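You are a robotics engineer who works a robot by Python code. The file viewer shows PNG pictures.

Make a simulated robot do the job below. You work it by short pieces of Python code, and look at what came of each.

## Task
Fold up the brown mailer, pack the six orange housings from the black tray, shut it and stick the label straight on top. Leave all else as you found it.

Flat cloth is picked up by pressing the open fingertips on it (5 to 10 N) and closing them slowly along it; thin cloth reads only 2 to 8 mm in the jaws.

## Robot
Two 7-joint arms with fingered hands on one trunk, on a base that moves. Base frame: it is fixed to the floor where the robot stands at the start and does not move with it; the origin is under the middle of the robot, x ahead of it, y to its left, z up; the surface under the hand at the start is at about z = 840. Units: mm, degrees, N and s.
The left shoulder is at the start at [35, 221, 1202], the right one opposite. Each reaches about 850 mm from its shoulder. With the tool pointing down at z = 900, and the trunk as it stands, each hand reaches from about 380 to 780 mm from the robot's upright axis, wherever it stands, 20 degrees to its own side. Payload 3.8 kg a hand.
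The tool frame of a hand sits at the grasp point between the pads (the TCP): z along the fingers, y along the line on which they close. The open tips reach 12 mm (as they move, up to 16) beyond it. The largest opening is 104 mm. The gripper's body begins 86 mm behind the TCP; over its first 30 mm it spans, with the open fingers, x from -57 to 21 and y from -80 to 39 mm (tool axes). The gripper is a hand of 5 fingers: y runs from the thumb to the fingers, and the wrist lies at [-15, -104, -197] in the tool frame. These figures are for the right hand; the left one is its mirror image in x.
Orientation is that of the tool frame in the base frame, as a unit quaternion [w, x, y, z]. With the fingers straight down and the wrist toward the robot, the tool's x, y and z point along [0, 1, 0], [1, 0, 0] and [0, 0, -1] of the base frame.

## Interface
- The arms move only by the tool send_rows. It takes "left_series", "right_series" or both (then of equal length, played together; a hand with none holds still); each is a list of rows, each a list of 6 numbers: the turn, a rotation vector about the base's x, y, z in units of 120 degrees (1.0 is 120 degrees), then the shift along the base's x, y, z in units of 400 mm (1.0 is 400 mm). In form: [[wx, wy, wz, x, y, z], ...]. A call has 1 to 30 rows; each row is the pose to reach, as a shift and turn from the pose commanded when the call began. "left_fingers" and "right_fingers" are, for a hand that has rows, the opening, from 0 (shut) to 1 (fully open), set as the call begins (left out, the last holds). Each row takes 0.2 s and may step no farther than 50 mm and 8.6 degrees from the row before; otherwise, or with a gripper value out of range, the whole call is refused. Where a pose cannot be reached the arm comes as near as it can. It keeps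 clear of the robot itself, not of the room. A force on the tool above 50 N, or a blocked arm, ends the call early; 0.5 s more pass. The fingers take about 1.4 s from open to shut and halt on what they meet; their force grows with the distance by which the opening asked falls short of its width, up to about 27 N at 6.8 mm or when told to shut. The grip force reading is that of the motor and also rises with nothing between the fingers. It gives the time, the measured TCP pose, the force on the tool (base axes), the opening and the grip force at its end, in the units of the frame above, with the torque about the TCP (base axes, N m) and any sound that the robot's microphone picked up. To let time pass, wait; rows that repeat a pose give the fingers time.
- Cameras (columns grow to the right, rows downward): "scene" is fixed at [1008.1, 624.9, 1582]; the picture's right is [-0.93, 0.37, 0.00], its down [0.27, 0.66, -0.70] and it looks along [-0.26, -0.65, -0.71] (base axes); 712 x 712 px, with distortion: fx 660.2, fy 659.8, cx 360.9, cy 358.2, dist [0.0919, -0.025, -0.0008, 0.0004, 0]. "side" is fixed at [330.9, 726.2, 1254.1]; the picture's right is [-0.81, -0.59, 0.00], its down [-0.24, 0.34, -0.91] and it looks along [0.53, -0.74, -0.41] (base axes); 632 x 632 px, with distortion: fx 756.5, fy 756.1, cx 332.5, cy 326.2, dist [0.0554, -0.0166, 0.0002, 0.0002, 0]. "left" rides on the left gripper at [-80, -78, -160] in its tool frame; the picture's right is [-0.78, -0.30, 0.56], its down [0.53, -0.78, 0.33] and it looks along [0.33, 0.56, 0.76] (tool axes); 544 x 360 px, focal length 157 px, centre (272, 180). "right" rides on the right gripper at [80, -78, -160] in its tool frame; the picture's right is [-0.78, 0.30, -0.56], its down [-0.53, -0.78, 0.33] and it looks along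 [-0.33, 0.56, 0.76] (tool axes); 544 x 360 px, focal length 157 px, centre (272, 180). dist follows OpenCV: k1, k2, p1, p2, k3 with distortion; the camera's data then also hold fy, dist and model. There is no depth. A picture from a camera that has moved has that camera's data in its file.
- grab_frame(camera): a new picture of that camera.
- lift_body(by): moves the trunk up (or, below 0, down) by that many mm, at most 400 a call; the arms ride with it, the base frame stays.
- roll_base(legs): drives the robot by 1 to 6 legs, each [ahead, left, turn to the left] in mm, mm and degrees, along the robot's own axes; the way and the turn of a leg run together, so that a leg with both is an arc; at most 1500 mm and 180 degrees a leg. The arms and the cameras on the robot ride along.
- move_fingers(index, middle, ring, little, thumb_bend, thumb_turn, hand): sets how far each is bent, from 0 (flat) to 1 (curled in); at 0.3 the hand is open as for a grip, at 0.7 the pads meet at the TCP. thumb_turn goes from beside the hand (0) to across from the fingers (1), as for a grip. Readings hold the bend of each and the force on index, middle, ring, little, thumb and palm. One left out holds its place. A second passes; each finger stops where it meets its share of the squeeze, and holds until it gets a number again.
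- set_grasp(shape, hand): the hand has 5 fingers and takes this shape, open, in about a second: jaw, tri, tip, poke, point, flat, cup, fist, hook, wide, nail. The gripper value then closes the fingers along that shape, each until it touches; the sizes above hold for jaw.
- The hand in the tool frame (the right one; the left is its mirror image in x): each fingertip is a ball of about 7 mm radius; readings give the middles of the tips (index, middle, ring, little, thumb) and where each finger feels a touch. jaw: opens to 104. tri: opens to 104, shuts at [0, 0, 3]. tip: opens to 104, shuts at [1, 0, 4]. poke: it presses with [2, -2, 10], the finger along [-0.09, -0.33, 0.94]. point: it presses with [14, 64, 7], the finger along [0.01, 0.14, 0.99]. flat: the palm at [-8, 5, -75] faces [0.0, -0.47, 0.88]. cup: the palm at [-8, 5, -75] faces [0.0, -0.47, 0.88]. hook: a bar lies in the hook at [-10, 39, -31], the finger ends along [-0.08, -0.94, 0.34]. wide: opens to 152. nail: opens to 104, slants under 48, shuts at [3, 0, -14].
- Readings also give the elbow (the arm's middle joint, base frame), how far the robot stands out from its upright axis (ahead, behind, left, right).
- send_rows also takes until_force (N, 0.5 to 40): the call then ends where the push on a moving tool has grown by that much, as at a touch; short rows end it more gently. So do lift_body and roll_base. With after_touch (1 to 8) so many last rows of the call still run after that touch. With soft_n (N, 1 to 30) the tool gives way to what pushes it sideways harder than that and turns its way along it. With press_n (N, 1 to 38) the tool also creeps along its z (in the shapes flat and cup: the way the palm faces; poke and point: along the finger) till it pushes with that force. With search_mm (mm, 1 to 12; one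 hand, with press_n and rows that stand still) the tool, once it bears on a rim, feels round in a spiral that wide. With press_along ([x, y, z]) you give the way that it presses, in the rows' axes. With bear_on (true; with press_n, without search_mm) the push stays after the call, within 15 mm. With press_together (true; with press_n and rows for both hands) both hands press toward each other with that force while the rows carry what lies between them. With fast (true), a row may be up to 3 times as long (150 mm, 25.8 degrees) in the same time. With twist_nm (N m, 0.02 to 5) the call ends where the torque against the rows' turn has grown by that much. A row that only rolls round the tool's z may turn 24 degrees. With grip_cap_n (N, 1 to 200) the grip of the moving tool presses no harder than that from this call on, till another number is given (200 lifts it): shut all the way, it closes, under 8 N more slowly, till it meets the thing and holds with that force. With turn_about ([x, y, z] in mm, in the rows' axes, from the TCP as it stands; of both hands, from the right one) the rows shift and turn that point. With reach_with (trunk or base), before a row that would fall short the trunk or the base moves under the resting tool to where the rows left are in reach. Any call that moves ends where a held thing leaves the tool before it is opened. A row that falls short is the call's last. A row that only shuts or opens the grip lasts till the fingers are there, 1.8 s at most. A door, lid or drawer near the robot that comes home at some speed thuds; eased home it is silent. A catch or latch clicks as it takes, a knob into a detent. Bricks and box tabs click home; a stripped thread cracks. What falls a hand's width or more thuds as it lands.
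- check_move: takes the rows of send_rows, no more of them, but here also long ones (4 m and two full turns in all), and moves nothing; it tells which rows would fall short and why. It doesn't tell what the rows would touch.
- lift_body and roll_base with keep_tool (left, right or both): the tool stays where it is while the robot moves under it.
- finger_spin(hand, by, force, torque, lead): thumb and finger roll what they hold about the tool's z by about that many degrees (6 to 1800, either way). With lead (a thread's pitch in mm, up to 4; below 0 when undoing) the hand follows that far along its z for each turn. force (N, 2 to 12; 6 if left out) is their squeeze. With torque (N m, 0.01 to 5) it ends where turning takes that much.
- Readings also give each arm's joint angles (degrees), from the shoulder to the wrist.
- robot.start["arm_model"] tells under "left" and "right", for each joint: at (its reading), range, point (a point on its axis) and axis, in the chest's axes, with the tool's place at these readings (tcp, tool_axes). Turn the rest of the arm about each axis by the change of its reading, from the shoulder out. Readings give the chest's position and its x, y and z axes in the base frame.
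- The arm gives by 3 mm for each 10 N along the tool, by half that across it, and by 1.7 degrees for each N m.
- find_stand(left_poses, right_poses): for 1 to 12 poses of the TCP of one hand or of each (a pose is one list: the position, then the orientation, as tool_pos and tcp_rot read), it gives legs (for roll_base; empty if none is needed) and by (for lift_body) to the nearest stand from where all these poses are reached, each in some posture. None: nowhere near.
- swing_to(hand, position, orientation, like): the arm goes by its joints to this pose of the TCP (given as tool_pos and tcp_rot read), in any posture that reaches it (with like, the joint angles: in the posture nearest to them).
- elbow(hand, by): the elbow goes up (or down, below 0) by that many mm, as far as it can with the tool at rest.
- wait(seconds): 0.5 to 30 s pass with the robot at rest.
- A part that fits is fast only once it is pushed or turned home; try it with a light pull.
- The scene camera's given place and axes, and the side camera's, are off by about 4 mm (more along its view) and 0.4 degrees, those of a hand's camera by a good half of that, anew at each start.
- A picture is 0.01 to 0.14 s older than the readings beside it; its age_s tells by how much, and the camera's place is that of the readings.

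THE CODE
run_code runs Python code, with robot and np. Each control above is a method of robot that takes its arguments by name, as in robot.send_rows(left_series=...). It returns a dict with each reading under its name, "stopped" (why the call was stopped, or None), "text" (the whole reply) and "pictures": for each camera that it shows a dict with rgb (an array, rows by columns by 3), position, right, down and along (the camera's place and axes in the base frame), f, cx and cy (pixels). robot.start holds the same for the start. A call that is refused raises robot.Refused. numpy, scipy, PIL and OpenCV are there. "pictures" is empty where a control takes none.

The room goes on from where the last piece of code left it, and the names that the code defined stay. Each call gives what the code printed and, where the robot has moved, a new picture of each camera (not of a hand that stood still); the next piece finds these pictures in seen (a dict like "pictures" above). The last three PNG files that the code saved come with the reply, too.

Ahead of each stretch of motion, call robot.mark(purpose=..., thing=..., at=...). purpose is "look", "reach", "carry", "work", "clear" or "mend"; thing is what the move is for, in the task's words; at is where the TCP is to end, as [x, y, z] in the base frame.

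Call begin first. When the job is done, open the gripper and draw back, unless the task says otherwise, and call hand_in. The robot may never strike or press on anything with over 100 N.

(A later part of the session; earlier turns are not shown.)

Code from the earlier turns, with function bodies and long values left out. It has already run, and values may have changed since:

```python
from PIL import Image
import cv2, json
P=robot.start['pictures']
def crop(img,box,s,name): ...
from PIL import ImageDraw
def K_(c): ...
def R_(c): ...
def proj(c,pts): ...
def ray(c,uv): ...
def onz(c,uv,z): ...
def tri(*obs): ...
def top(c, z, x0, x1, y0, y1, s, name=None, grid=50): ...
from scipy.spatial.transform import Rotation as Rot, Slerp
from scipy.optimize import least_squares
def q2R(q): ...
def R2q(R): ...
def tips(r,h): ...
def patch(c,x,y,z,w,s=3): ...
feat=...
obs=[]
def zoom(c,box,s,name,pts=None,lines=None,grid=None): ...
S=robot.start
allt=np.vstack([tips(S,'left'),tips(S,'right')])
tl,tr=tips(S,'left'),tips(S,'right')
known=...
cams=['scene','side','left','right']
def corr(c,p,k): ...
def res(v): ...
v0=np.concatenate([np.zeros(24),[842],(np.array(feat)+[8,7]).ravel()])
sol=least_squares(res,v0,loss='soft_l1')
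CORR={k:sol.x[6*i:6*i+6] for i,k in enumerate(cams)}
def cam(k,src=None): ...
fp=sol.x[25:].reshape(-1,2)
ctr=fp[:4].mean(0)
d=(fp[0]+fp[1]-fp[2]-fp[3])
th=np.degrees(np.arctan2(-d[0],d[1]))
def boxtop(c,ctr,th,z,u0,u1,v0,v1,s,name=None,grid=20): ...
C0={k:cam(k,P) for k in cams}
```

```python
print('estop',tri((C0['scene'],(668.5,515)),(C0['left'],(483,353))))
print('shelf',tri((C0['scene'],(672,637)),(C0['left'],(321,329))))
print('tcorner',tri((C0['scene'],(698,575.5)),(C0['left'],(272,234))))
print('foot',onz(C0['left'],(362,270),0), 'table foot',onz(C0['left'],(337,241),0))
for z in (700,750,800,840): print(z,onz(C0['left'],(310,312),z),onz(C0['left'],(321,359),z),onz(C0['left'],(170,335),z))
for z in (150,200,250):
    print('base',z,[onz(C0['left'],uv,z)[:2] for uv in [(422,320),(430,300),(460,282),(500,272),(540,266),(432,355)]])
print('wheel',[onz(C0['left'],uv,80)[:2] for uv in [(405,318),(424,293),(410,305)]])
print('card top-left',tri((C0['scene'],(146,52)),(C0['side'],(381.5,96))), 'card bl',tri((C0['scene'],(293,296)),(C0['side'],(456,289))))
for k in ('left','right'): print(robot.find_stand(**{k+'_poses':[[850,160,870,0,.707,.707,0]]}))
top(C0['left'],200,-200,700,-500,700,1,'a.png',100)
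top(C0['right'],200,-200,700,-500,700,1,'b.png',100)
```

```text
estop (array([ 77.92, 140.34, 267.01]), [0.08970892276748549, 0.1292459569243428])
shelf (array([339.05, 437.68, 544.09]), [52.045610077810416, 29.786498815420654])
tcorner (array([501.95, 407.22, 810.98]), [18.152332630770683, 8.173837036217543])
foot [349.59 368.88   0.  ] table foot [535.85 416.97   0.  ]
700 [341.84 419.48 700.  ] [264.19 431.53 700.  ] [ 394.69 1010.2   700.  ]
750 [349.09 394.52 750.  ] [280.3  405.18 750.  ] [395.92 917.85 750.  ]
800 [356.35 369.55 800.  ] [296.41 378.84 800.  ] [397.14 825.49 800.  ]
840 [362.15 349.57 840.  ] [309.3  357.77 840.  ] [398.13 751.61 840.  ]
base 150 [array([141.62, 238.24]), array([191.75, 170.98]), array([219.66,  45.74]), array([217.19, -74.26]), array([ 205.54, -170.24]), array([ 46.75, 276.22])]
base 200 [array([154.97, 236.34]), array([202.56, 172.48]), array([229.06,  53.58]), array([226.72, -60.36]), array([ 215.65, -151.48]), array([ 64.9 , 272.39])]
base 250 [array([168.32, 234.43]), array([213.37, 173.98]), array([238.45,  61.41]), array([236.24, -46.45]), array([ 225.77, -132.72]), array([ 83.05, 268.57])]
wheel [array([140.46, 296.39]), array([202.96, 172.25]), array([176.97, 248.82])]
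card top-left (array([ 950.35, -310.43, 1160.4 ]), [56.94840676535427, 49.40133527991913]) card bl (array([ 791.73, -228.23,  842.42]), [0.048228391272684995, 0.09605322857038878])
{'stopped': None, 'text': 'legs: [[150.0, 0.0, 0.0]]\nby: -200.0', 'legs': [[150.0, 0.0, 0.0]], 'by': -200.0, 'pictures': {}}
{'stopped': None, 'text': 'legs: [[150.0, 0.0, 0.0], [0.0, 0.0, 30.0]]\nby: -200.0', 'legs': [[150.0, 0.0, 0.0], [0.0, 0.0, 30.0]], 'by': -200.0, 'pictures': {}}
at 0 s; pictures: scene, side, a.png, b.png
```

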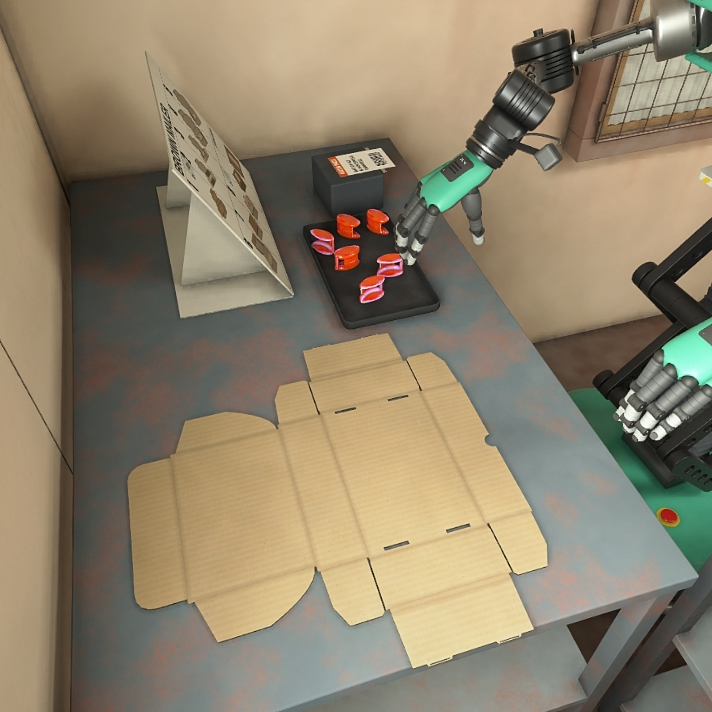

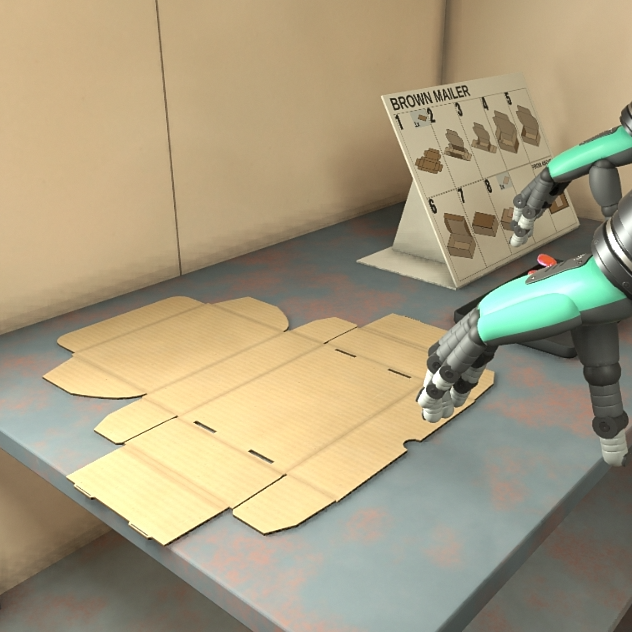

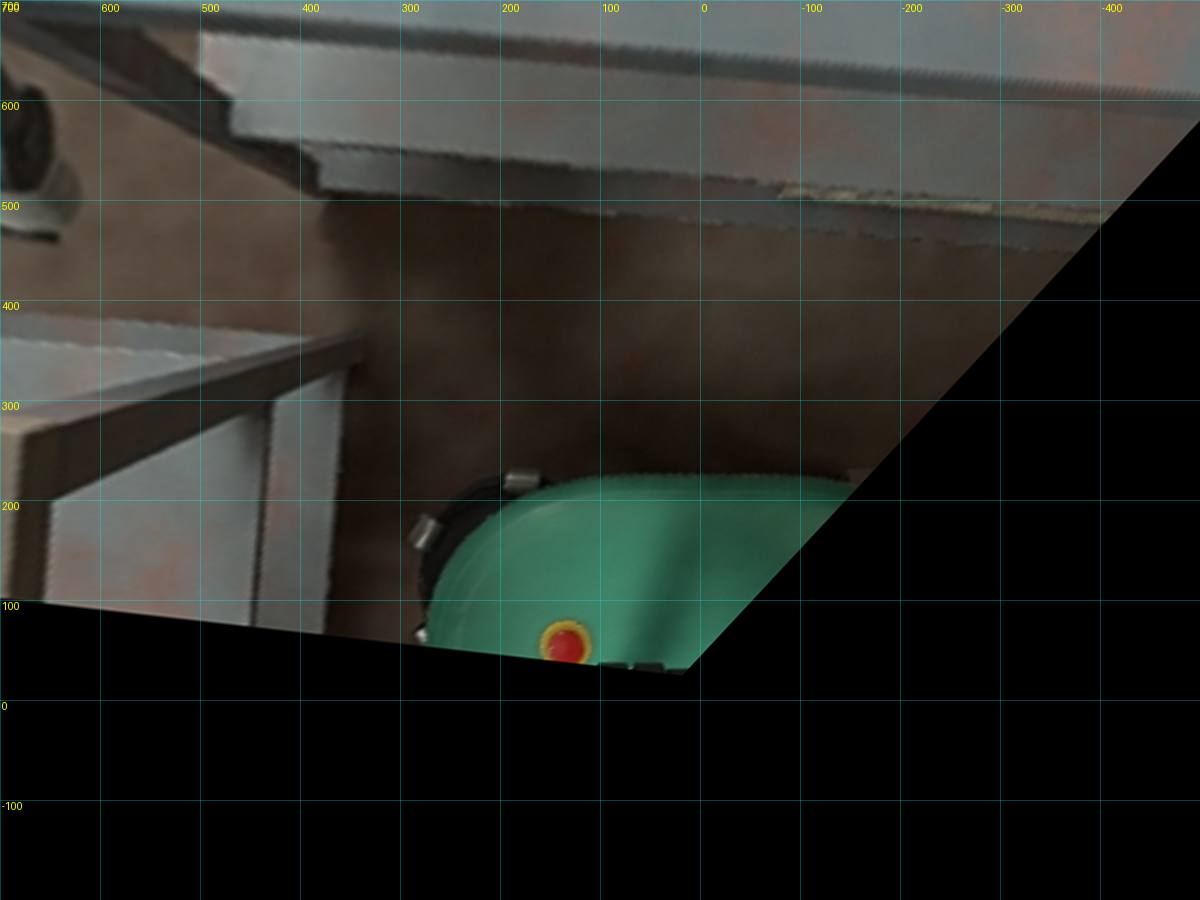

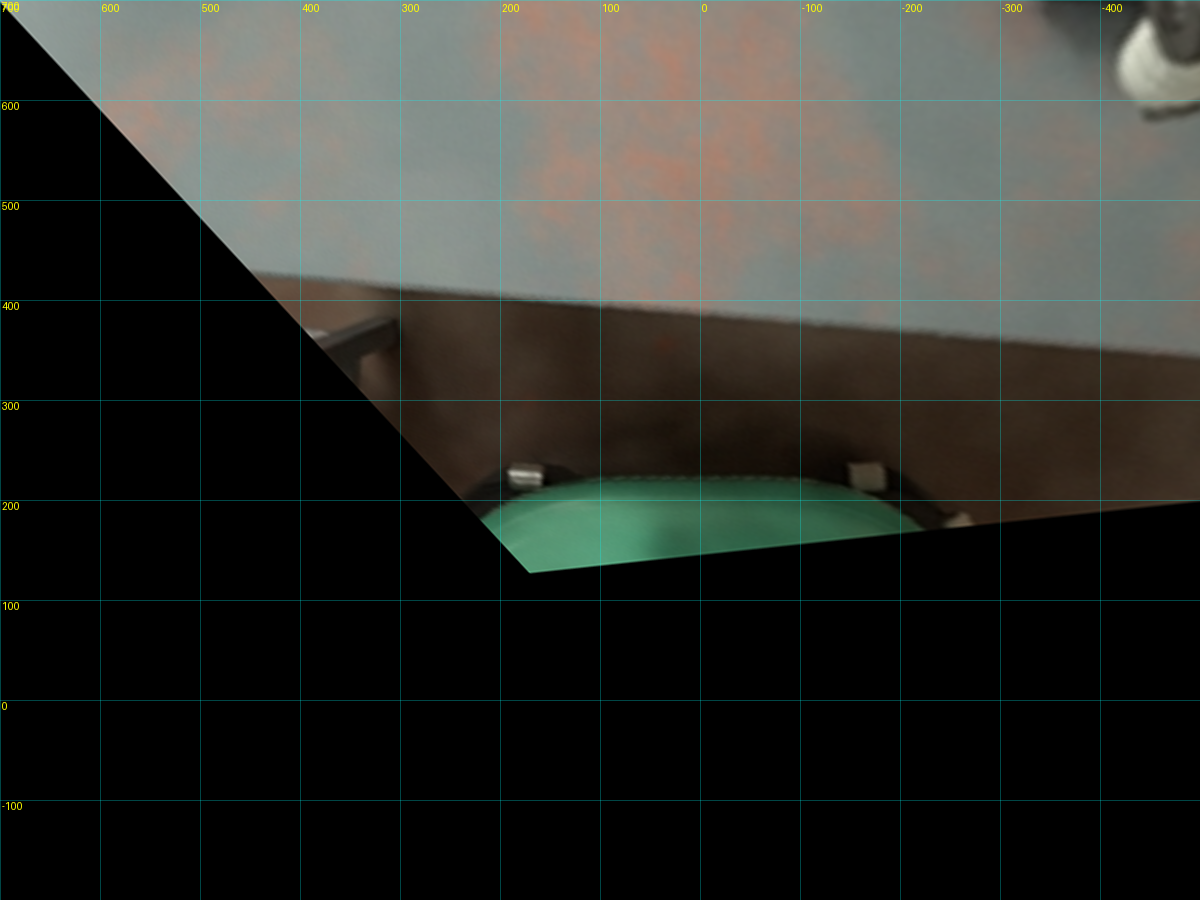

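```python
def totool(r,h,p): return (np.array(p)-np.array(r[h+'_tool_pos']))@q2R(r[h+'_tcp_rot'])
for n,a,b in [('lk',(706,390.6),(475,335)),('rk',(690,381.7),(474,318.4)),('lpip',(680.6,414),(448,371.7)),('rpip',(655,409.5),(434.6,363)),('ldip',(666,426),(434,390.6))]:
    p,e=tri((C0['scene'],a),(C0['side'],b)); print(n,totool(S,'left',p),e)
def onplane(c,uv,p0,n):
    v=ray(c,uv); p=np.array(c['position']); return p+v*((np.array(p0)-p)@n)/(v@n)
for n,uv in [('ip',(609.5,425)),('mcp',(601.7,372)),('base',(595,327)),('nailtip',(624,465.5)),('nailroot',(627,450))]:
    print(n,totool(S,'left',onplane(C0['side'],uv,S['left_tool_pos'],np.array([0,1.,0]))))
for n,uv in [('ip',(476,229)),('mcp',(474,214)),('base',(470,190))]:
    print('R',n,totool(S,'right',onplane(C0['scene'],uv,S['right_tool_pos'],np.array([0,1.,0]))))
for n,uv,x in [('ik',(433,210),17),('ipip',(421,238),12),('idip',(413,252),8),('mk',(422,200),-4),('mpip',(403,232),-7)]:
    print('R',n,totool(S,'right',onplane(C0['scene'],uv,np.array(S['right_tool_pos'])+[0,x,0],np.array([0,1.,0]))))
for uv in [(645,278),(605,385)]: print(onplane(C0['scene'],uv,[0,-130,0],np.array([0,1.,0])))
zoom(C0['left'],(260,235,310,280),16,'a.png',[tl[4]])
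zoom(C0['right'],(230,235,280,280),16,'b.png',[tr[4]])
zoom(C0['side'],(580,400,632,480),12,'c.png',[tl[4]])
```

```text
lk [ 49.46  22.34 -80.32] [1.5064414899760288, 2.4853000532451617]
rk [ 34.89  30.98 -83.61] [0.8743302096417025, 1.3933836394399406]
lpip [ 48.19  39.48 -48.66] [1.3581278270991055, 2.1737858720182257]
rpip [ 31.82  57.11 -43.84] [2.42430134141992, 3.8066904377679327]
ldip [ 46.45  49.48 -30.6 ] [1.4206369484053791, 2.2413426819522044]
ip [  0.   -52.49 -17.05]
mcp [  0.   -42.36 -52.47]
base [  0.   -33.94 -81.54]
nailtip [  0.   -65.51   8.74]
nailroot [  0.   -65.56  -3.18]
R ip [  0.   -53.99 -17.88]
R mcp [  0.   -46.57 -45.93]
R base [  0.   -34.02 -88.52]
R ik [ 17.    31.85 -82.45]
R ipip [ 12.    44.32 -36.06]
R idip [  8.    53.51 -11.29]
R mk [ -4.    39.05 -87.71]
R mpip [ -7.    64.22 -39.31]
[ 100.   -130.    744.24]
[  91.66 -130.    424.88]
at 0 s; pictures: a.png, b.png, c.png
```

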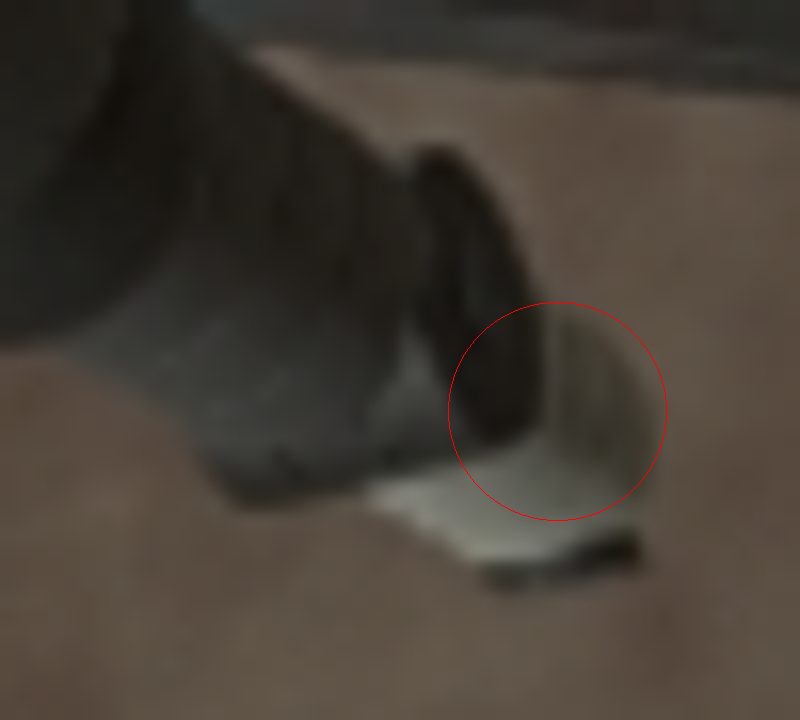

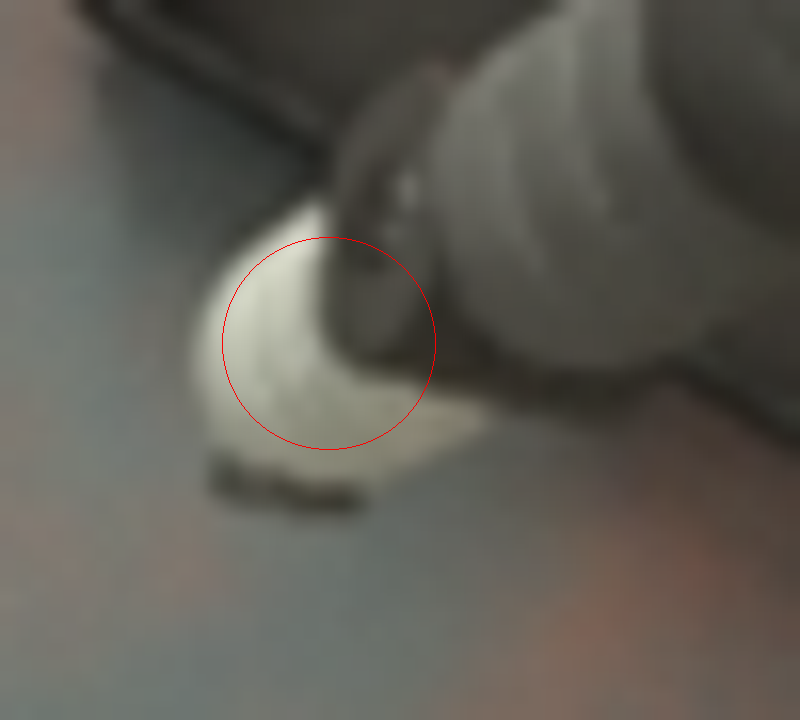

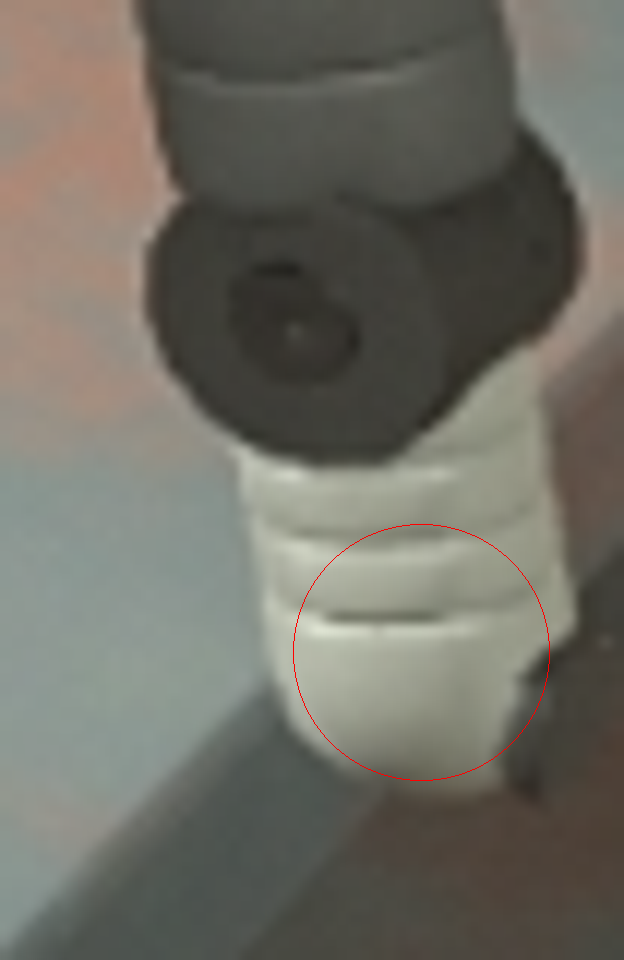

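```python
lib = r'''
from scipy.interpolate import PchipInterpolator
A=lambda *a: np.array(a if len(a)>1 else a[0],float)
def Rx(d): return Rot.from_euler('x',d,degrees=True).as_matrix()
def Ry(d): return Rot.from_euler('y',d,degrees=True).as_matrix()
def Rz(d): return Rot.from_euler('z',d,degrees=True).as_matrix()
D0=np.array([[0,1,0],[1,0,0],[0,0,-1.]])
class Fr:
    def __init__(s,x,y,th,z): s.o=A(x,y,z); s.th=th; s.R=Rz(th)
    def p(s,*a): return A(*a)@s.R.T+s.o
    def inv(s,p): return (A(p)-s.o)@s.R
    def rot(s,yaw=0,pitch=0,roll=0): return s.R@Rz(yaw)@Ry(-pitch)@Rx(roll)@D0
    def pose(s,p,yaw=0,pitch=0,roll=0,tip=(0,0,0)):
        R=s.rot(yaw,pitch,roll); return (s.p(p)-R@A(tip),R)
    def sub(s,u,v,dth): q=s.p(u,v,0); return Fr(q[0],q[1],s.th+dth,s.o[2])
    def __repr__(s): return 'Fr(%.1f,%.1f,%.2f,%.1f)'%(s.o[0],s.o[1],s.th,s.o[2])
def meas(h,r=None):
    r=r or ST['r']; return (A(r[h+'_tool_pos']),q2R(r[h+'_tcp_rot']))
def ang(Ra,Rb): return np.degrees(Rot.from_matrix(Ra@Rb.T).magnitude())
def dense(p0,wps):
    W=[p0]+list(wps); L=[0]
    for a,b in zip(W[:-1],W[1:]): L.append(L[-1]+max(np.linalg.norm(a[0]-b[0]),ang(a[1],b[1])*STEPK,1e-3))
    L=A(L); fp=PchipInterpolator(L,np.array([w[0] for w in W]))
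    fr=Slerp(L,Rot.from_matrix(np.array([w[1] for w in W])))
    return L[-1],(lambda t:(fp(min(t,1)*L[-1]),fr(min(t,1)*L[-1]).as_matrix()))
STEPK=4.5
def ease(n,k=2):
    w=np.ones(n)
    if n>=5:
        w[0]=.55; w[-1]=.4; w[-2]=.75
    return np.cumsum(w)/w.sum()
def plan(left=None,right=None,step=34,n=None):
    d={h:dense(ST['cmd'][h],w) for h,w in (('left',left),('right',right)) if w}
    if n is None:
        n=int(np.ceil(max(v[0] for v in d.values())/step)); n=max(n+(2 if n>=4 else 0),1)
    return {h:[f(t) for t in ease(n)] for h,(L,f) in d.items()}
def rows(h,poses,c=None):
    p0,R0=c or ST['cmd'][h]
    return [list(np.degrees(Rot.from_matrix(R@R0.T).as_rotvec())/120)+list((p-p0)/400) for p,R in poses]
def brief(r,hs=('left','right'),F=None):
    F=F or ST['F']
    print('t',r['clock'],'stopped:',r['stopped'])
    for h in hs:
        print(' ',h,'tcp',F.inv(r[h+'_tool_pos']),'err',(A(r[h+'_tool_pos'])-ST['cmd'][h][0])@F.R,'%.1fdeg'%ang(q2R(r[h+'_tcp_rot']),ST['cmd'][h][1]),'F',A(r[h+'_force'])@F.R,'gap',r[h+'_finger_gap'],'ff',r[h+'_finger forces'],'elb',F.inv(r[h+'_elbow']).round())
    known=set(robot.start.keys())
    for k in r:
        if k not in known: print('  ',k,':',r[k])
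    for l in r['text'].split('\n'):
        if ':' not in l or l.split(':')[0] not in r: print('   >',l[:300])
def run(pl,quiet=False,**kw):
    n=len(next(iter(pl.values()))); k=int(np.ceil(n/30)); m=int(np.ceil(n/k))
    for i in range(0,n,m):
        a={h+'_series':rows(h,v[i:i+m]) for h,v in pl.items()}
        r=robot.send_rows(**a,**kw); ST['r']=r; LOG.append(r)
        for h,v in pl.items():
            ST['cmd'][h]=meas(h) if (r['stopped'] or 'press_n' in kw or 'soft_n' in kw) else v[i:i+m][-1]
        if r['stopped']: break
    if not quiet: brief(r,list(pl))
    return r
def go(left=None,right=None,step=34,n=None,**kw): return run(plan(left,right,step,n),**kw)
def do(name,sync=(),**kw):
    r=getattr(robot,name)(**kw); ST['r']=r; LOG.append(r)
    for h in sync: ST['cmd'][h]=meas(h)
    return r
def chk(pl):
    n=len(next(iter(pl.values()))); idx=np.unique(np.linspace(0,n-1,min(n,30)).round().astype(int))
    t=robot.check_move(**{h+'_series':rows(h,[v[i] for i in idx]) for h,v in pl.items()})['text']; print('check:',t); return t
# ---- box model
def mir(P): return [(a,-b) for a,b in P]
EAR=[(80,115.5),(80,184),(84,187.5),(122,187.5),(135,162),(138,115.5)]
FLAP=[(143,107.5),(144,118),(150,126),(162,137),(182,149),(206,161.5),(264,161.5),(283,107.5)]
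PAN={'base':(None,None,None,[(-76.5,-118.5),(-76.5,118.5),(76.5,118.5),(76.5,-118.5)]),
'front':('base',(-76.5,0),(0,1),[(-76.5,-115.5),(-140,-115.5),(-140,115.5),(-76.5,115.5)]),
'back':('base',(76.5,0),(0,-1),[(76.5,-115.5),(140.5,-115.5),(140.5,115.5),(76.5,115.5)]),
'lid':('back',(140.5,0),(0,-1),[(140.5,-107.5),(289.5,-107.5),(289.5,107.5),(140.5,107.5)]),
'tuck':('lid',(289.5,0),(0,-1),[(289.5,-103),(326,-103),(340,-97),(346.5,-83),(346.5,83),(340,97),(326,103),(289.5,103)])}
for s,sg in (('L',1),('R',-1)):
    m=(lambda P:P) if sg>0 else mir
    PAN['fe'+s]=('front',(0,115.5*sg),(sg,0),m([(-a,b) for a,b in EAR]))
    PAN['be'+s]=('back',(0,115.5*sg),(sg,0),m(EAR))
    PAN['fl'+s]=('lid',(0,107.5*sg),(sg,0),m(FLAP))
    PAN['out'+s]=('base',(0,118.5*sg),(sg,0),m([(-78,118.5),(-78,182),(78,182),(78,118.5)]))
    PAN['br'+s]=('out'+s,(0,182*sg),(sg,0),m([(-74,182),(-74,188),(74,188),(74,182)]))
    PAN['in'+s]=('br'+s,(0,188*sg),(sg,0),m([(-74,188),(-71,249.3),(71,249.3),(74,188)]))
def panT(st):
    T={}
    for k,(par,o,ax,poly) in PAN.items():
        if par is None: T[k]=(np.eye(3),A(0,0,0.9)); continue
        R=Rot.from_rotvec(A(ax[0],ax[1],0)*np.radians(st.get(k,0))).as_matrix(); o=A(o[0],o[1],0)
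        Rp,tp=T[par]; T[k]=(Rp@R,Rp@(o-R@o)+tp)
    return T
def panpt(st,k,u,v,w=0): R,t=panT(st)[k]; return R@A(u,v,w)+t
def boxlines(F,st):
    out=[]
    for k,(R,t) in panT(st).items():
        Q=np.array([(a,b,0) for a,b in PAN[k][3]+PAN[k][3][:1]],float); out.append(F.p(Q@R.T+t))
    return out
def polydist(Q,poly):
    Pp=np.array(poly,float); a=Pp; b=np.roll(Pp,-1,0); e=b-a
    w=Q[:,None,:2]-a[None]; t=np.clip((w*e).sum(-1)/(e*e).sum(-1),0,1)
    d=np.linalg.norm(w-t[...,None]*e,axis=-1).min(1)
    cr=e[None,:,0]*w[...,1]-e[None,:,1]*w[...,0]; ins=(cr>=0).all(1)|(cr<=0).all(1)
    return np.hypot(np.where(ins,0,d),Q[:,2])
# ---- hand model (right hand; mirrored for left)
KN=[A(17,28,-84),A(-5,31,-83),A(-27,28,-84),A(-48,21,-82)]; FL=[(45,25,19),(45,25,19),(45,25,19),(38,20,15)]
def chain(K,T,L,sign=1,c=0.7):
    d=T-K; dist=np.linalg.norm(d)
    def end(b): return A(L[0]+L[1]*np.cos(b)+L[2]*np.cos(b*(1+c)),L[1]*np.sin(b)+L[2]*np.sin(b*(1+c)))
    bs=np.linspace(0,1.9,96); b=bs[np.argmin([abs(np.linalg.norm(end(x))-dist) for x in bs])]
    e=end(b); a0=-np.arctan2(e[1],e[0]); e1=d/dist; e2=np.cross(A(sign,0,0),e1); e2/=np.linalg.norm(e2)
    dr=lambda a:e1*np.cos(a)+e2*np.sin(a)
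    P1=K+L[0]*dr(a0); P2=P1+L[1]*dr(a0+b); return [K,P1,P2,T]
def handsph(h,tp):
    tp=np.array(tp,float).copy(); sg=1 if h=='right' else -1; tp[:,0]*=sg
    out=[]
    def cap(n,a,b,ra,rb):
        k=max(2,int(np.linalg.norm(b-a)/6)+1)
        for t in np.linspace(0,1,k): out.append((n,a+(b-a)*t,ra+(rb-ra)*t))
    for i,n in enumerate(('index','middle','ring','little')):
        J=chain(KN[i],tp[i],FL[i]); cap(n+'P',J[0],J[1],9.5,9); cap(n+'M',J[1],J[2],8.5,8); cap(n+'D',J[2],J[3],7.5,7)
    J=chain(A(3,-30,-96),tp[4],(48,33,21),-1,1.0); cap('thumbP',J[0],J[1],14,11); cap('thumbM',J[1],J[2],9.5,9); cap('thumbD',J[2],J[3],8.5,8)
    for x0,x1 in ((3,11),(-15,-8),(-22,-27),(-33,-45)): cap('palm',A(x0,-42,-120),A(x1,20,-88),17,12)
    cap('wrist',A(-15,-68,-149),A(-15,-90,-178),40,40); out.append(('motor',A(-15,-104,-197),56))
    out.append(('cam',A(85,-86,-171),27)); cap('cam',A(30,-82,-168),A(80,-84,-170),9,9)
    Pn=np.array([o[1] for o in out]); Pn[:,0]*=sg
    return [o[0] for o in out],Pn,np.array([o[2] for o in out])
def world(H,pose): return H[1]@pose[1].T+pose[0]
def clear(H,pose,F,st,thr=6,other=None):
    W=world(H,pose); Q=F.inv(W); res={}
    def add(ob,d):
        for i in np.where(d<thr)[0]:
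            k=(H[0][i],ob); res[k]=min(res.get(k,99),round(float(d[i]),1))
    for k,(R,t) in panT(st).items(): add(k,polydist((Q-t)@R,PAN[k][3])-H[2]-0.9)
    U=TB.inv(W)
    for n,(lo,hi) in OBST.items(): add(n,np.linalg.norm(np.maximum(np.maximum(A(lo)-U,U-A(hi)),0),axis=1)-H[2])
    if other is not None:
        H2,p2=other; W2=world(H2,p2); d=np.linalg.norm(W[:,None]-W2[None],axis=-1)-H[2][:,None]-H2[2][None]; add('HAND',d.min(1)-10)
    return res
def sweep(H,poses,F,st,thr=6,other=None):
    res={}
    for i,p in enumerate(poses):
        s=st[i] if isinstance(st,list) else st
        o=None if other is None else (other[0],other[1][i] if isinstance(other[1],list) else other[1])
        for k,v in clear(H,p,F,s,thr,o).items():
            if k not in res or v<res[k][0]: res[k]=(v,i)
    print('near:',{'%s-%s'%k:v for k,v in res.items()}); return res
def curH(h): return handsph(h,ST['r'][h+'_fingertips'])
def view(F,st,hands,name=None,c=(0,0,60),s=1.3,W=640,views=('top','side','front')):
    im=Image.new('RGB',(W*len(views),W),'white'); d=ImageDraw.Draw(im,'RGBA')
    for j,vw in enumerate(views):
        M={'top':A([[0,-1,0],[-1,0,0]]),'side':A([[1,0,0],[0,0,-1]]),'front':A([[0,-1,0],[0,0,-1]])}[vw]
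        f=lambda P_:((F.inv(P_)-A(c))@M.T*s+A(W*j+W/2,W/2))
        for n,(lo,hi) in OBST.items():
            if vw=='top': d.line([tuple(q) for q in f(TB.p(A([[lo[0],lo[1],0],[hi[0],lo[1],0],[hi[0],hi[1],0],[lo[0],hi[1],0],[lo[0],lo[1],0]])))],fill=(90,90,90))
        for L in boxlines(F,st): d.line([tuple(q) for q in f(L)],fill=(170,110,30),width=2)
        for k,(H,pose) in enumerate(hands):
            col=[(255,0,0),(0,0,255),(0,160,0),(200,0,200)][k%4]
            for q,r in zip(f(world(H,pose)),H[2]): d.ellipse([q[0]-r*s,q[1]-r*s,q[0]+r*s,q[1]+r*s],outline=col+(110,))
    if name: im.save(name)
    return im
'''
exec(lib)
TB=Fr(ctr[0],ctr[1],th,842.0)
OBST={'table':((-283,-900,-30),(415,248,0)),'tray':((-181,-575,0),(-6,-275,18)),'parts':((-165,-560,0),(-10,-325,50)),'card':((52,-800,0),(246,-383,300)),'disp':((-200,-720,0),(-70,-590,85)),'sidetable':((-1200,155,-30),(-420,900,0))}
LOG=[]; ST={'r':S,'cmd':{h:meas(h,S) for h in ('left','right')},'F':TB}
JAW={h:handsph(h,S[h+'_fingertips']) for h in ('left','right')}
def overlay(c,box,s,name,hands=(),lines=None,grid=None):
    im=zoom(c,box,s,None,lines=lines,grid=grid); d=ImageDraw.Draw(im,'RGBA')
    for H,pose in hands:
        W=world(H,pose)
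        for p,uv,r in zip(W,proj(c,W),H[2]):
            rr=r*c['f']/((p-c['position'])@c['along'])*s; a,b=(uv[0]+.5-box[0])*s,(uv[1]+.5-box[1])*s
            d.ellipse([a-rr,b-rr,a+rr,b+rr],outline=(255,0,0,90))
    im.save(name)
hs=[(JAW[h],meas(h)) for h in JAW]
overlay(C0['scene'],(350,0,712,460),3,'a.png',hs,boxlines(TB,{}))
overlay(C0['side'],(0,100,632,580),2.2,'b.png',hs,boxlines(TB,{}))
B1=TB.sub(-110,15,22)
view(B1,{},[(JAW['right'],B1.pose((15,-40,10),70)),(JAW['left'],B1.pose((-145,50,10),0,50,tip=(0,-59,2)))],'c.png',c=(-30,0,60),s=0.9)
```

```text
at 0 s; pictures: a.png, b.png, c.png
```

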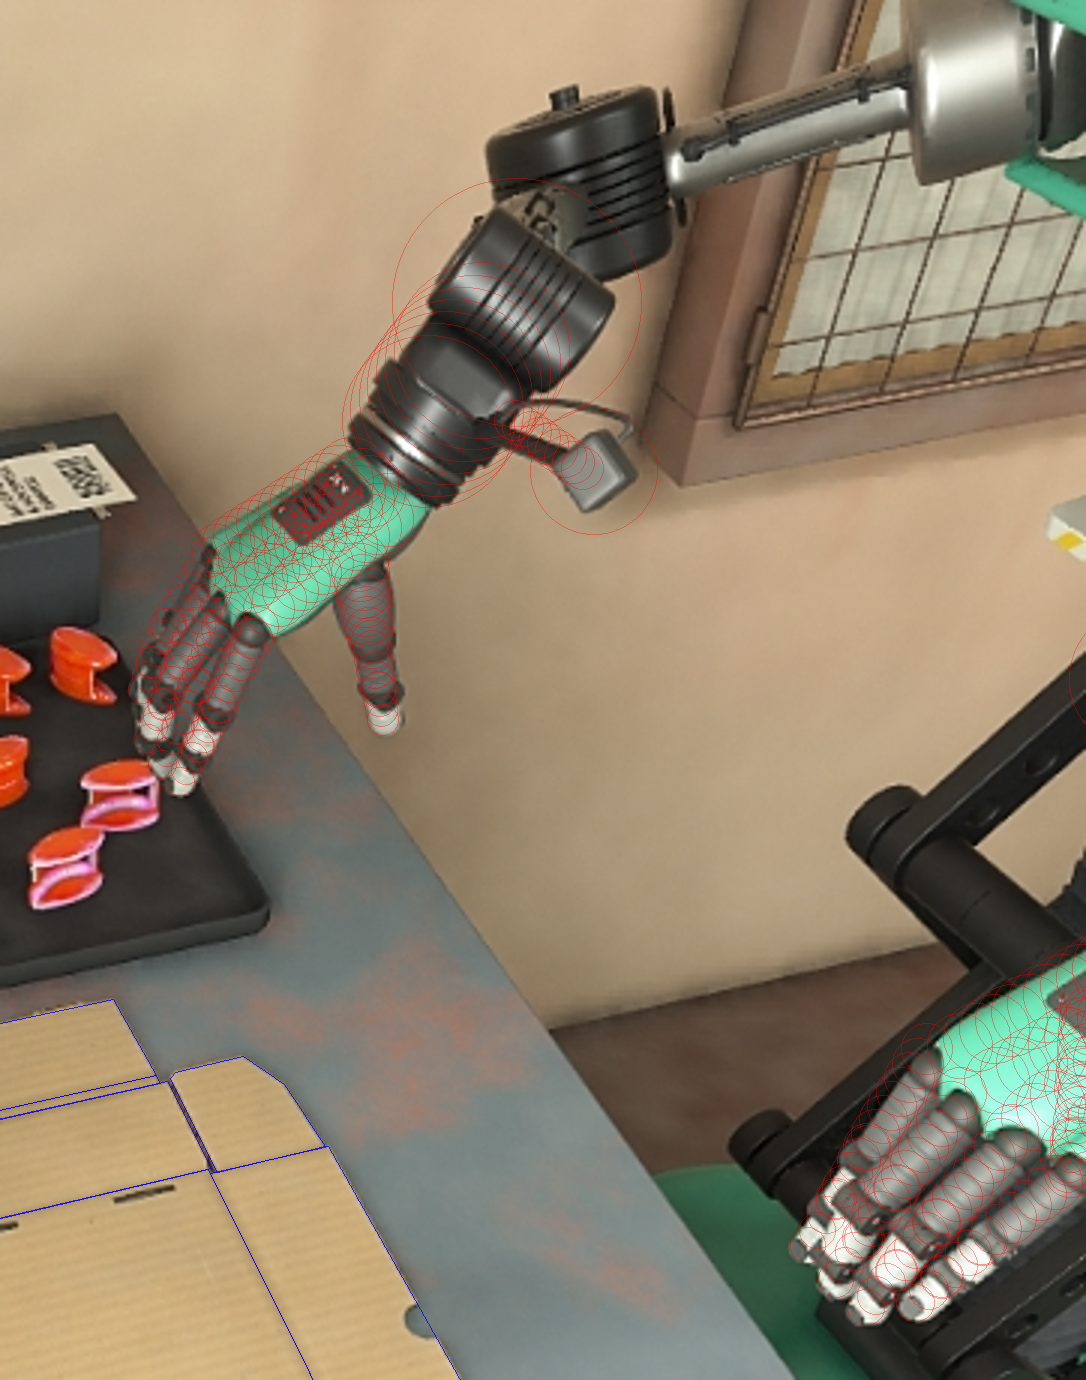

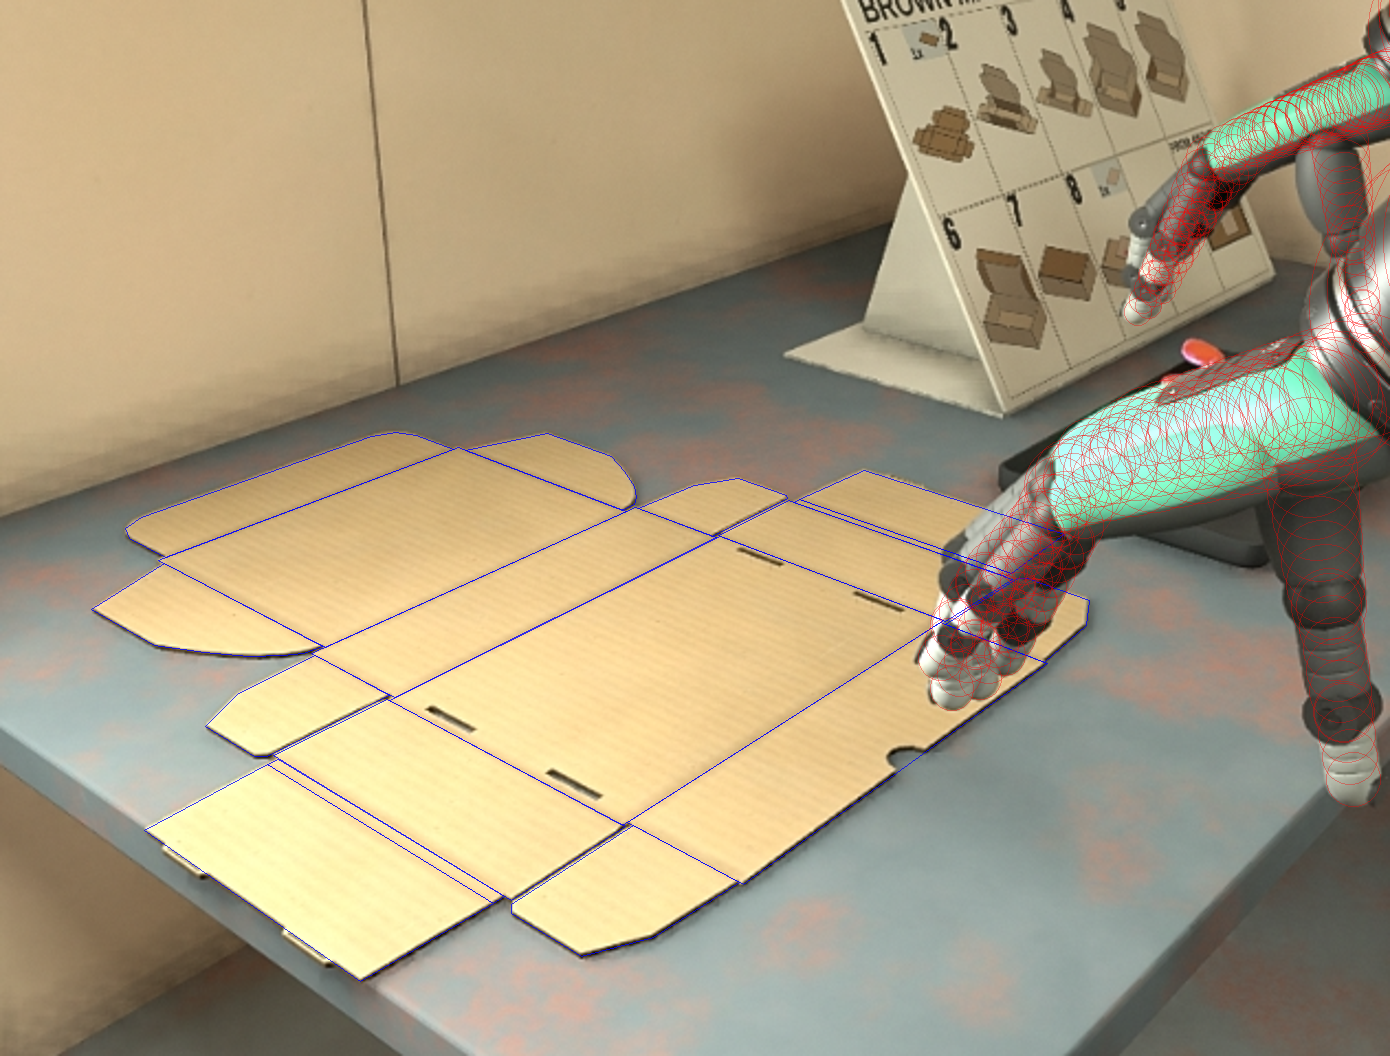

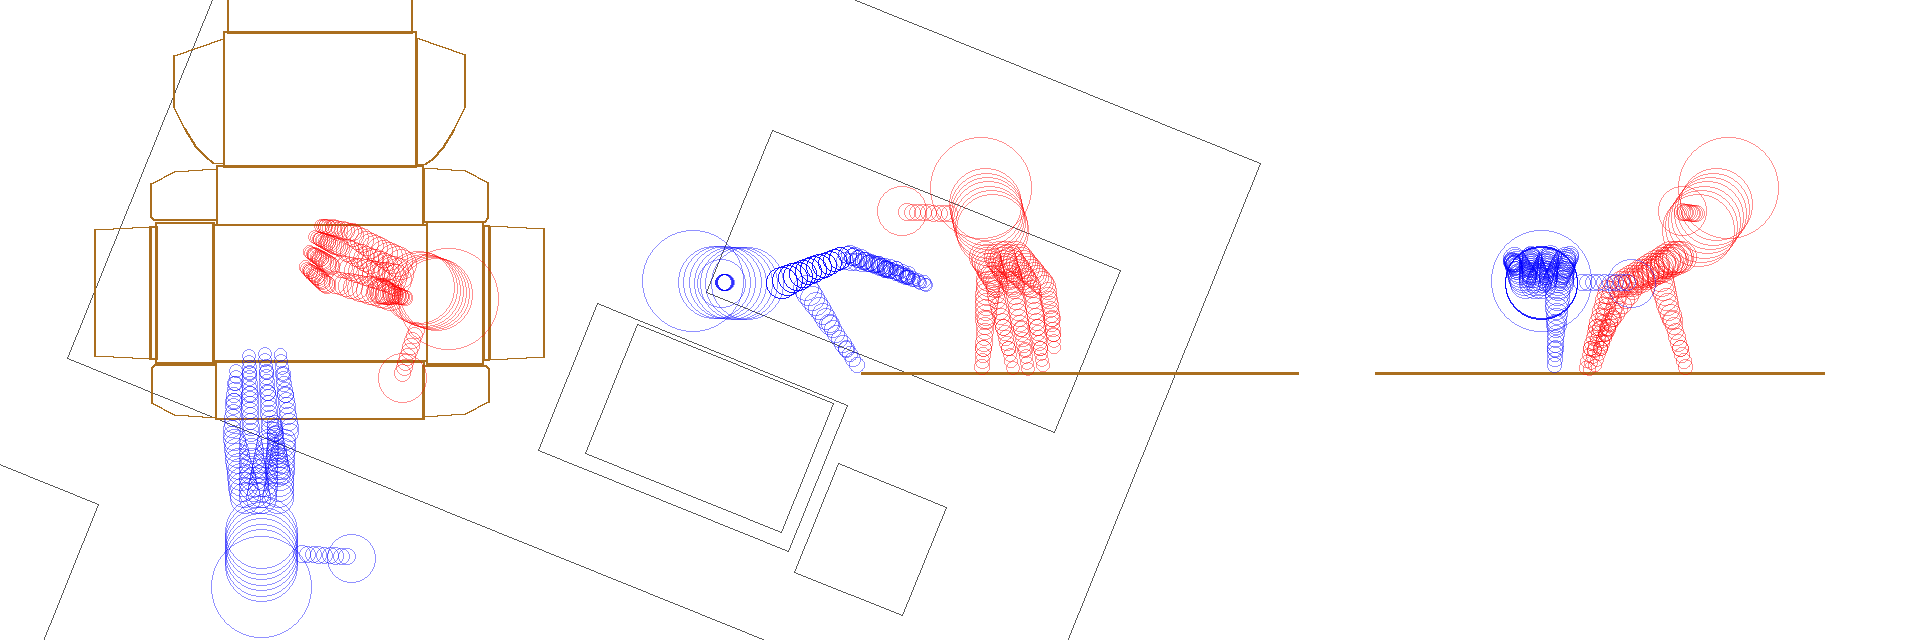

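```python
AM=robot.start['arm_model']
def fk(h,q):
    m=AM[h]; R=np.eye(3); t=np.zeros(3); pts=[]
    for i in range(7):
        o=A(m['point'][i]); pts.append(R@o+t)
        Ri=Rot.from_rotvec(A(m['axis'][i])*np.radians(q[i]-m['at'][i])).as_matrix()
        t=R@(o-Ri@o)+t; R=R@Ri
    return R@A(m['tcp'])+t,R@A(m['tool_axes']).T,pts
def chest(r=None):
    r=r or ST['r']; return A(r['chest position']),A(r['chest axes']).T
print(fk('left',S['left_joint angles'])[0]@chest()[1].T+chest()[0], fk('left',S['left_joint angles'])[0]@chest()[1]+chest()[0])
def emu(pose,stand):
    x,y,hd=ST['r']['robot x, y, heading']; Rr=Rz(hd-stand[2])
    return (Rr@(pose[0]-A(stand[0],stand[1],0))+A(x,y,0),Rr@pose[1])
def reach(stand=None,**kw):
    a={h+'_series':rows(h,[emu(p,stand) if stand is not None else p for p in v]) for h,v in kw.items()}
    print(robot.check_move(**a)['text'])
B1=TB.sub(-110,15,22)
for Dd in (555,585):
    sp=B1.p(-Dd,0,0); stand=(sp[0],sp[1],B1.th); print('D',Dd,stand,TB.inv(sp))
    reach(stand,right=[TB.pose((-5,-70,80),80),TB.pose((-5,-70,10),80),B1.pose((-5,-70,10),80)])
    reach(stand,left=[B1.pose((-160,70,60),-10,40,tip=(0,-30,0)),B1.pose((-150,70,10),-10,40,tip=(0,-30,0)),B1.pose((-60,70,50),-10,40,tip=(0,-30,0))])
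    reach(stand,left=[B1.pose((100,170,80),-45,50,tip=(0,-59,2)),B1.pose((200,165,10),-45,50,tip=(0,-59,2))])
```

```text
[483.27 280.64 976.48] [ 515.35  280.64 1063.55]
D 555 (np.float64(130.92077968598198), np.float64(20.0037943619584), np.float64(17.165656240300812)) [-624.59 -192.91    0.  ]
every row is in reach
right fingertips at the last pose, as now bent (base frame): [[555.0, -7.0, 849.0], [572.0, -9.0, 848.0], [589.0, -12.0, 852.0], [603.0, -16.0, 871.0], [541.0, -123.0, 850.0]]
every row is in reach
left fingertips at the last pose, as now bent (base frame): [[563.0, 57.0, 946.0], [567.0, 73.0, 946.0], [569.0, 90.0, 950.0], [557.0, 108.0, 962.0], [475.0, 78.0, 872.0]]
left hand would fall short: row 2 (row 2: the arm is stretched; short by 40.0 mm and 0.0 degrees; the last pose is in reach with the trunk moved by -150.0 mm; with reach_with the robot looks for a place from which the rows are in reach)
left fingertips at the last pose, as now bent (base frame): [[805.0, 113.0, 941.0], [818.0, 124.0, 941.0], [828.0, 137.0, 944.0], [827.0, 160.0, 954.0], [755.0, 170.0, 852.0]]
D 585 (np.float64(102.25711644521209), np.float64(11.14973260366125), np.float64(17.165656240300812)) [-652.4  -204.14    0.  ]
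every row is in reach
right fingertips at the last pose, as now bent (base frame): [[585.0, -7.0, 849.0], [602.0, -9.0, 848.0], [619.0, -12.0, 852.0], [633.0, -16.0, 871.0], [571.0, -123.0, 850.0]]
every row is in reach
left fingertips at the last pose, as now bent (base frame): [[593.0, 57.0, 946.0], [597.0, 73.0, 946.0], [599.0, 90.0, 950.0], [587.0, 108.0, 962.0], [505.0, 78.0, 872.0]]
left hand would fall short: row 2 (row 2: the arm is stretched; short by 68.0 mm and 0.0 degrees; the last pose is in reach with the trunk moved by -200.0 mm; with reach_with the robot looks for a place from which the rows are in reach)
left fingertips at the last pose, as now bent (base frame): [[835.0, 113.0, 941.0], [848.0, 124.0, 941.0], [858.0, 138.0, 944.0], [857.0, 160.0, 954.0], [785.0, 171.0, 852.0]]
at 0 s; pictures: scene, side
```

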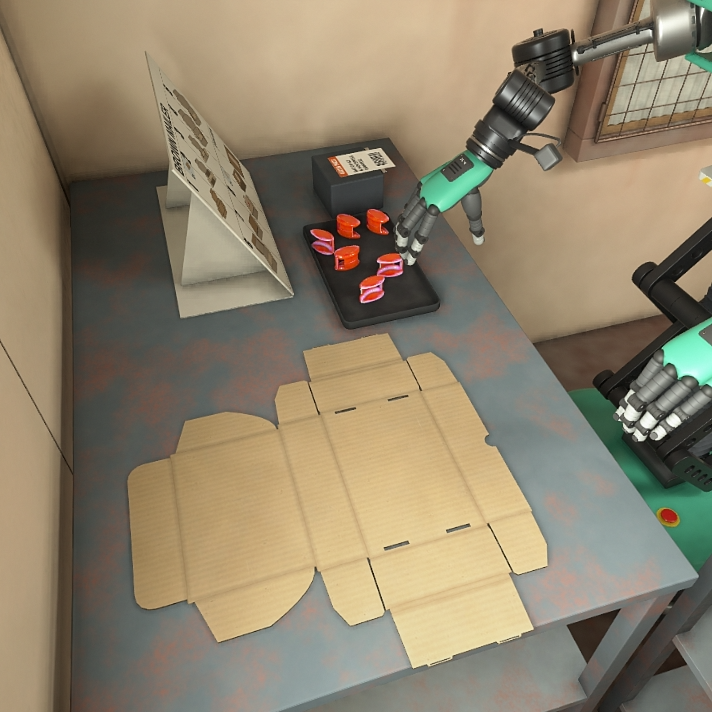

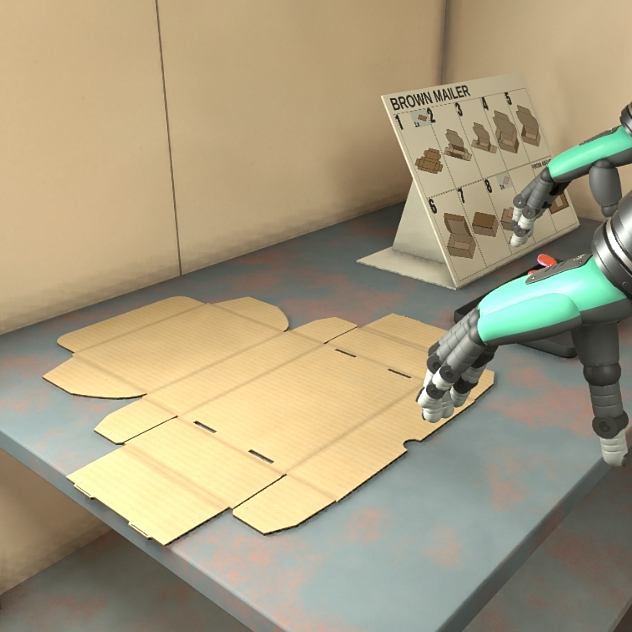

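```python
robot.mark(purpose='reach',thing='brown mailer',at=list(TB.p(-5,-70,10)))
r=do('roll_base',sync=('left','right'),legs=[[130,-8,17]])
brief(r); print(r['robot x, y, heading'],r['chest position'])
c=cam('side'); zoom(c,(440,130,600,280),7,'a.png')
c=cam('right'); Image.fromarray(c['rgb']).resize((1360,900),Image.BICUBIC).save('b.png')
```

```text
t 3.1 stopped: stopped in leg 1: the robot was blocked (the scanner: something stands in an arm's way); the commanded pose is now the measured one
  left tcp [-287.04  133.8   134.1 ] err [0. 0. 0.] 0.0deg F [ 0.52 -0.16  0.8 ] gap 103.8 ff [0.0, 0.0, 0.1, 0.1, 0.0, 0.0] elb [-653.  176.  129.]
  right tcp [-121.98 -210.01  144.  ] err [0. 0. 0.] 0.0deg F [ 0.52 -0.16  0.7 ] gap 103.7 ff [0.0, 0.1, 0.1, 0.0, 0.0, 0.0] elb [-384. -517.  263.]
   stops so far : 1
   stopped in leg 1 : the robot was blocked (the scanner: something stands in an arm's way); the commanded pose is now the measured one
[36.0, -0.1, 4.7] [30.8, -0.7, 1205.5]
at 3 s; pictures: scene, right, left, side, a.png, b.png
```

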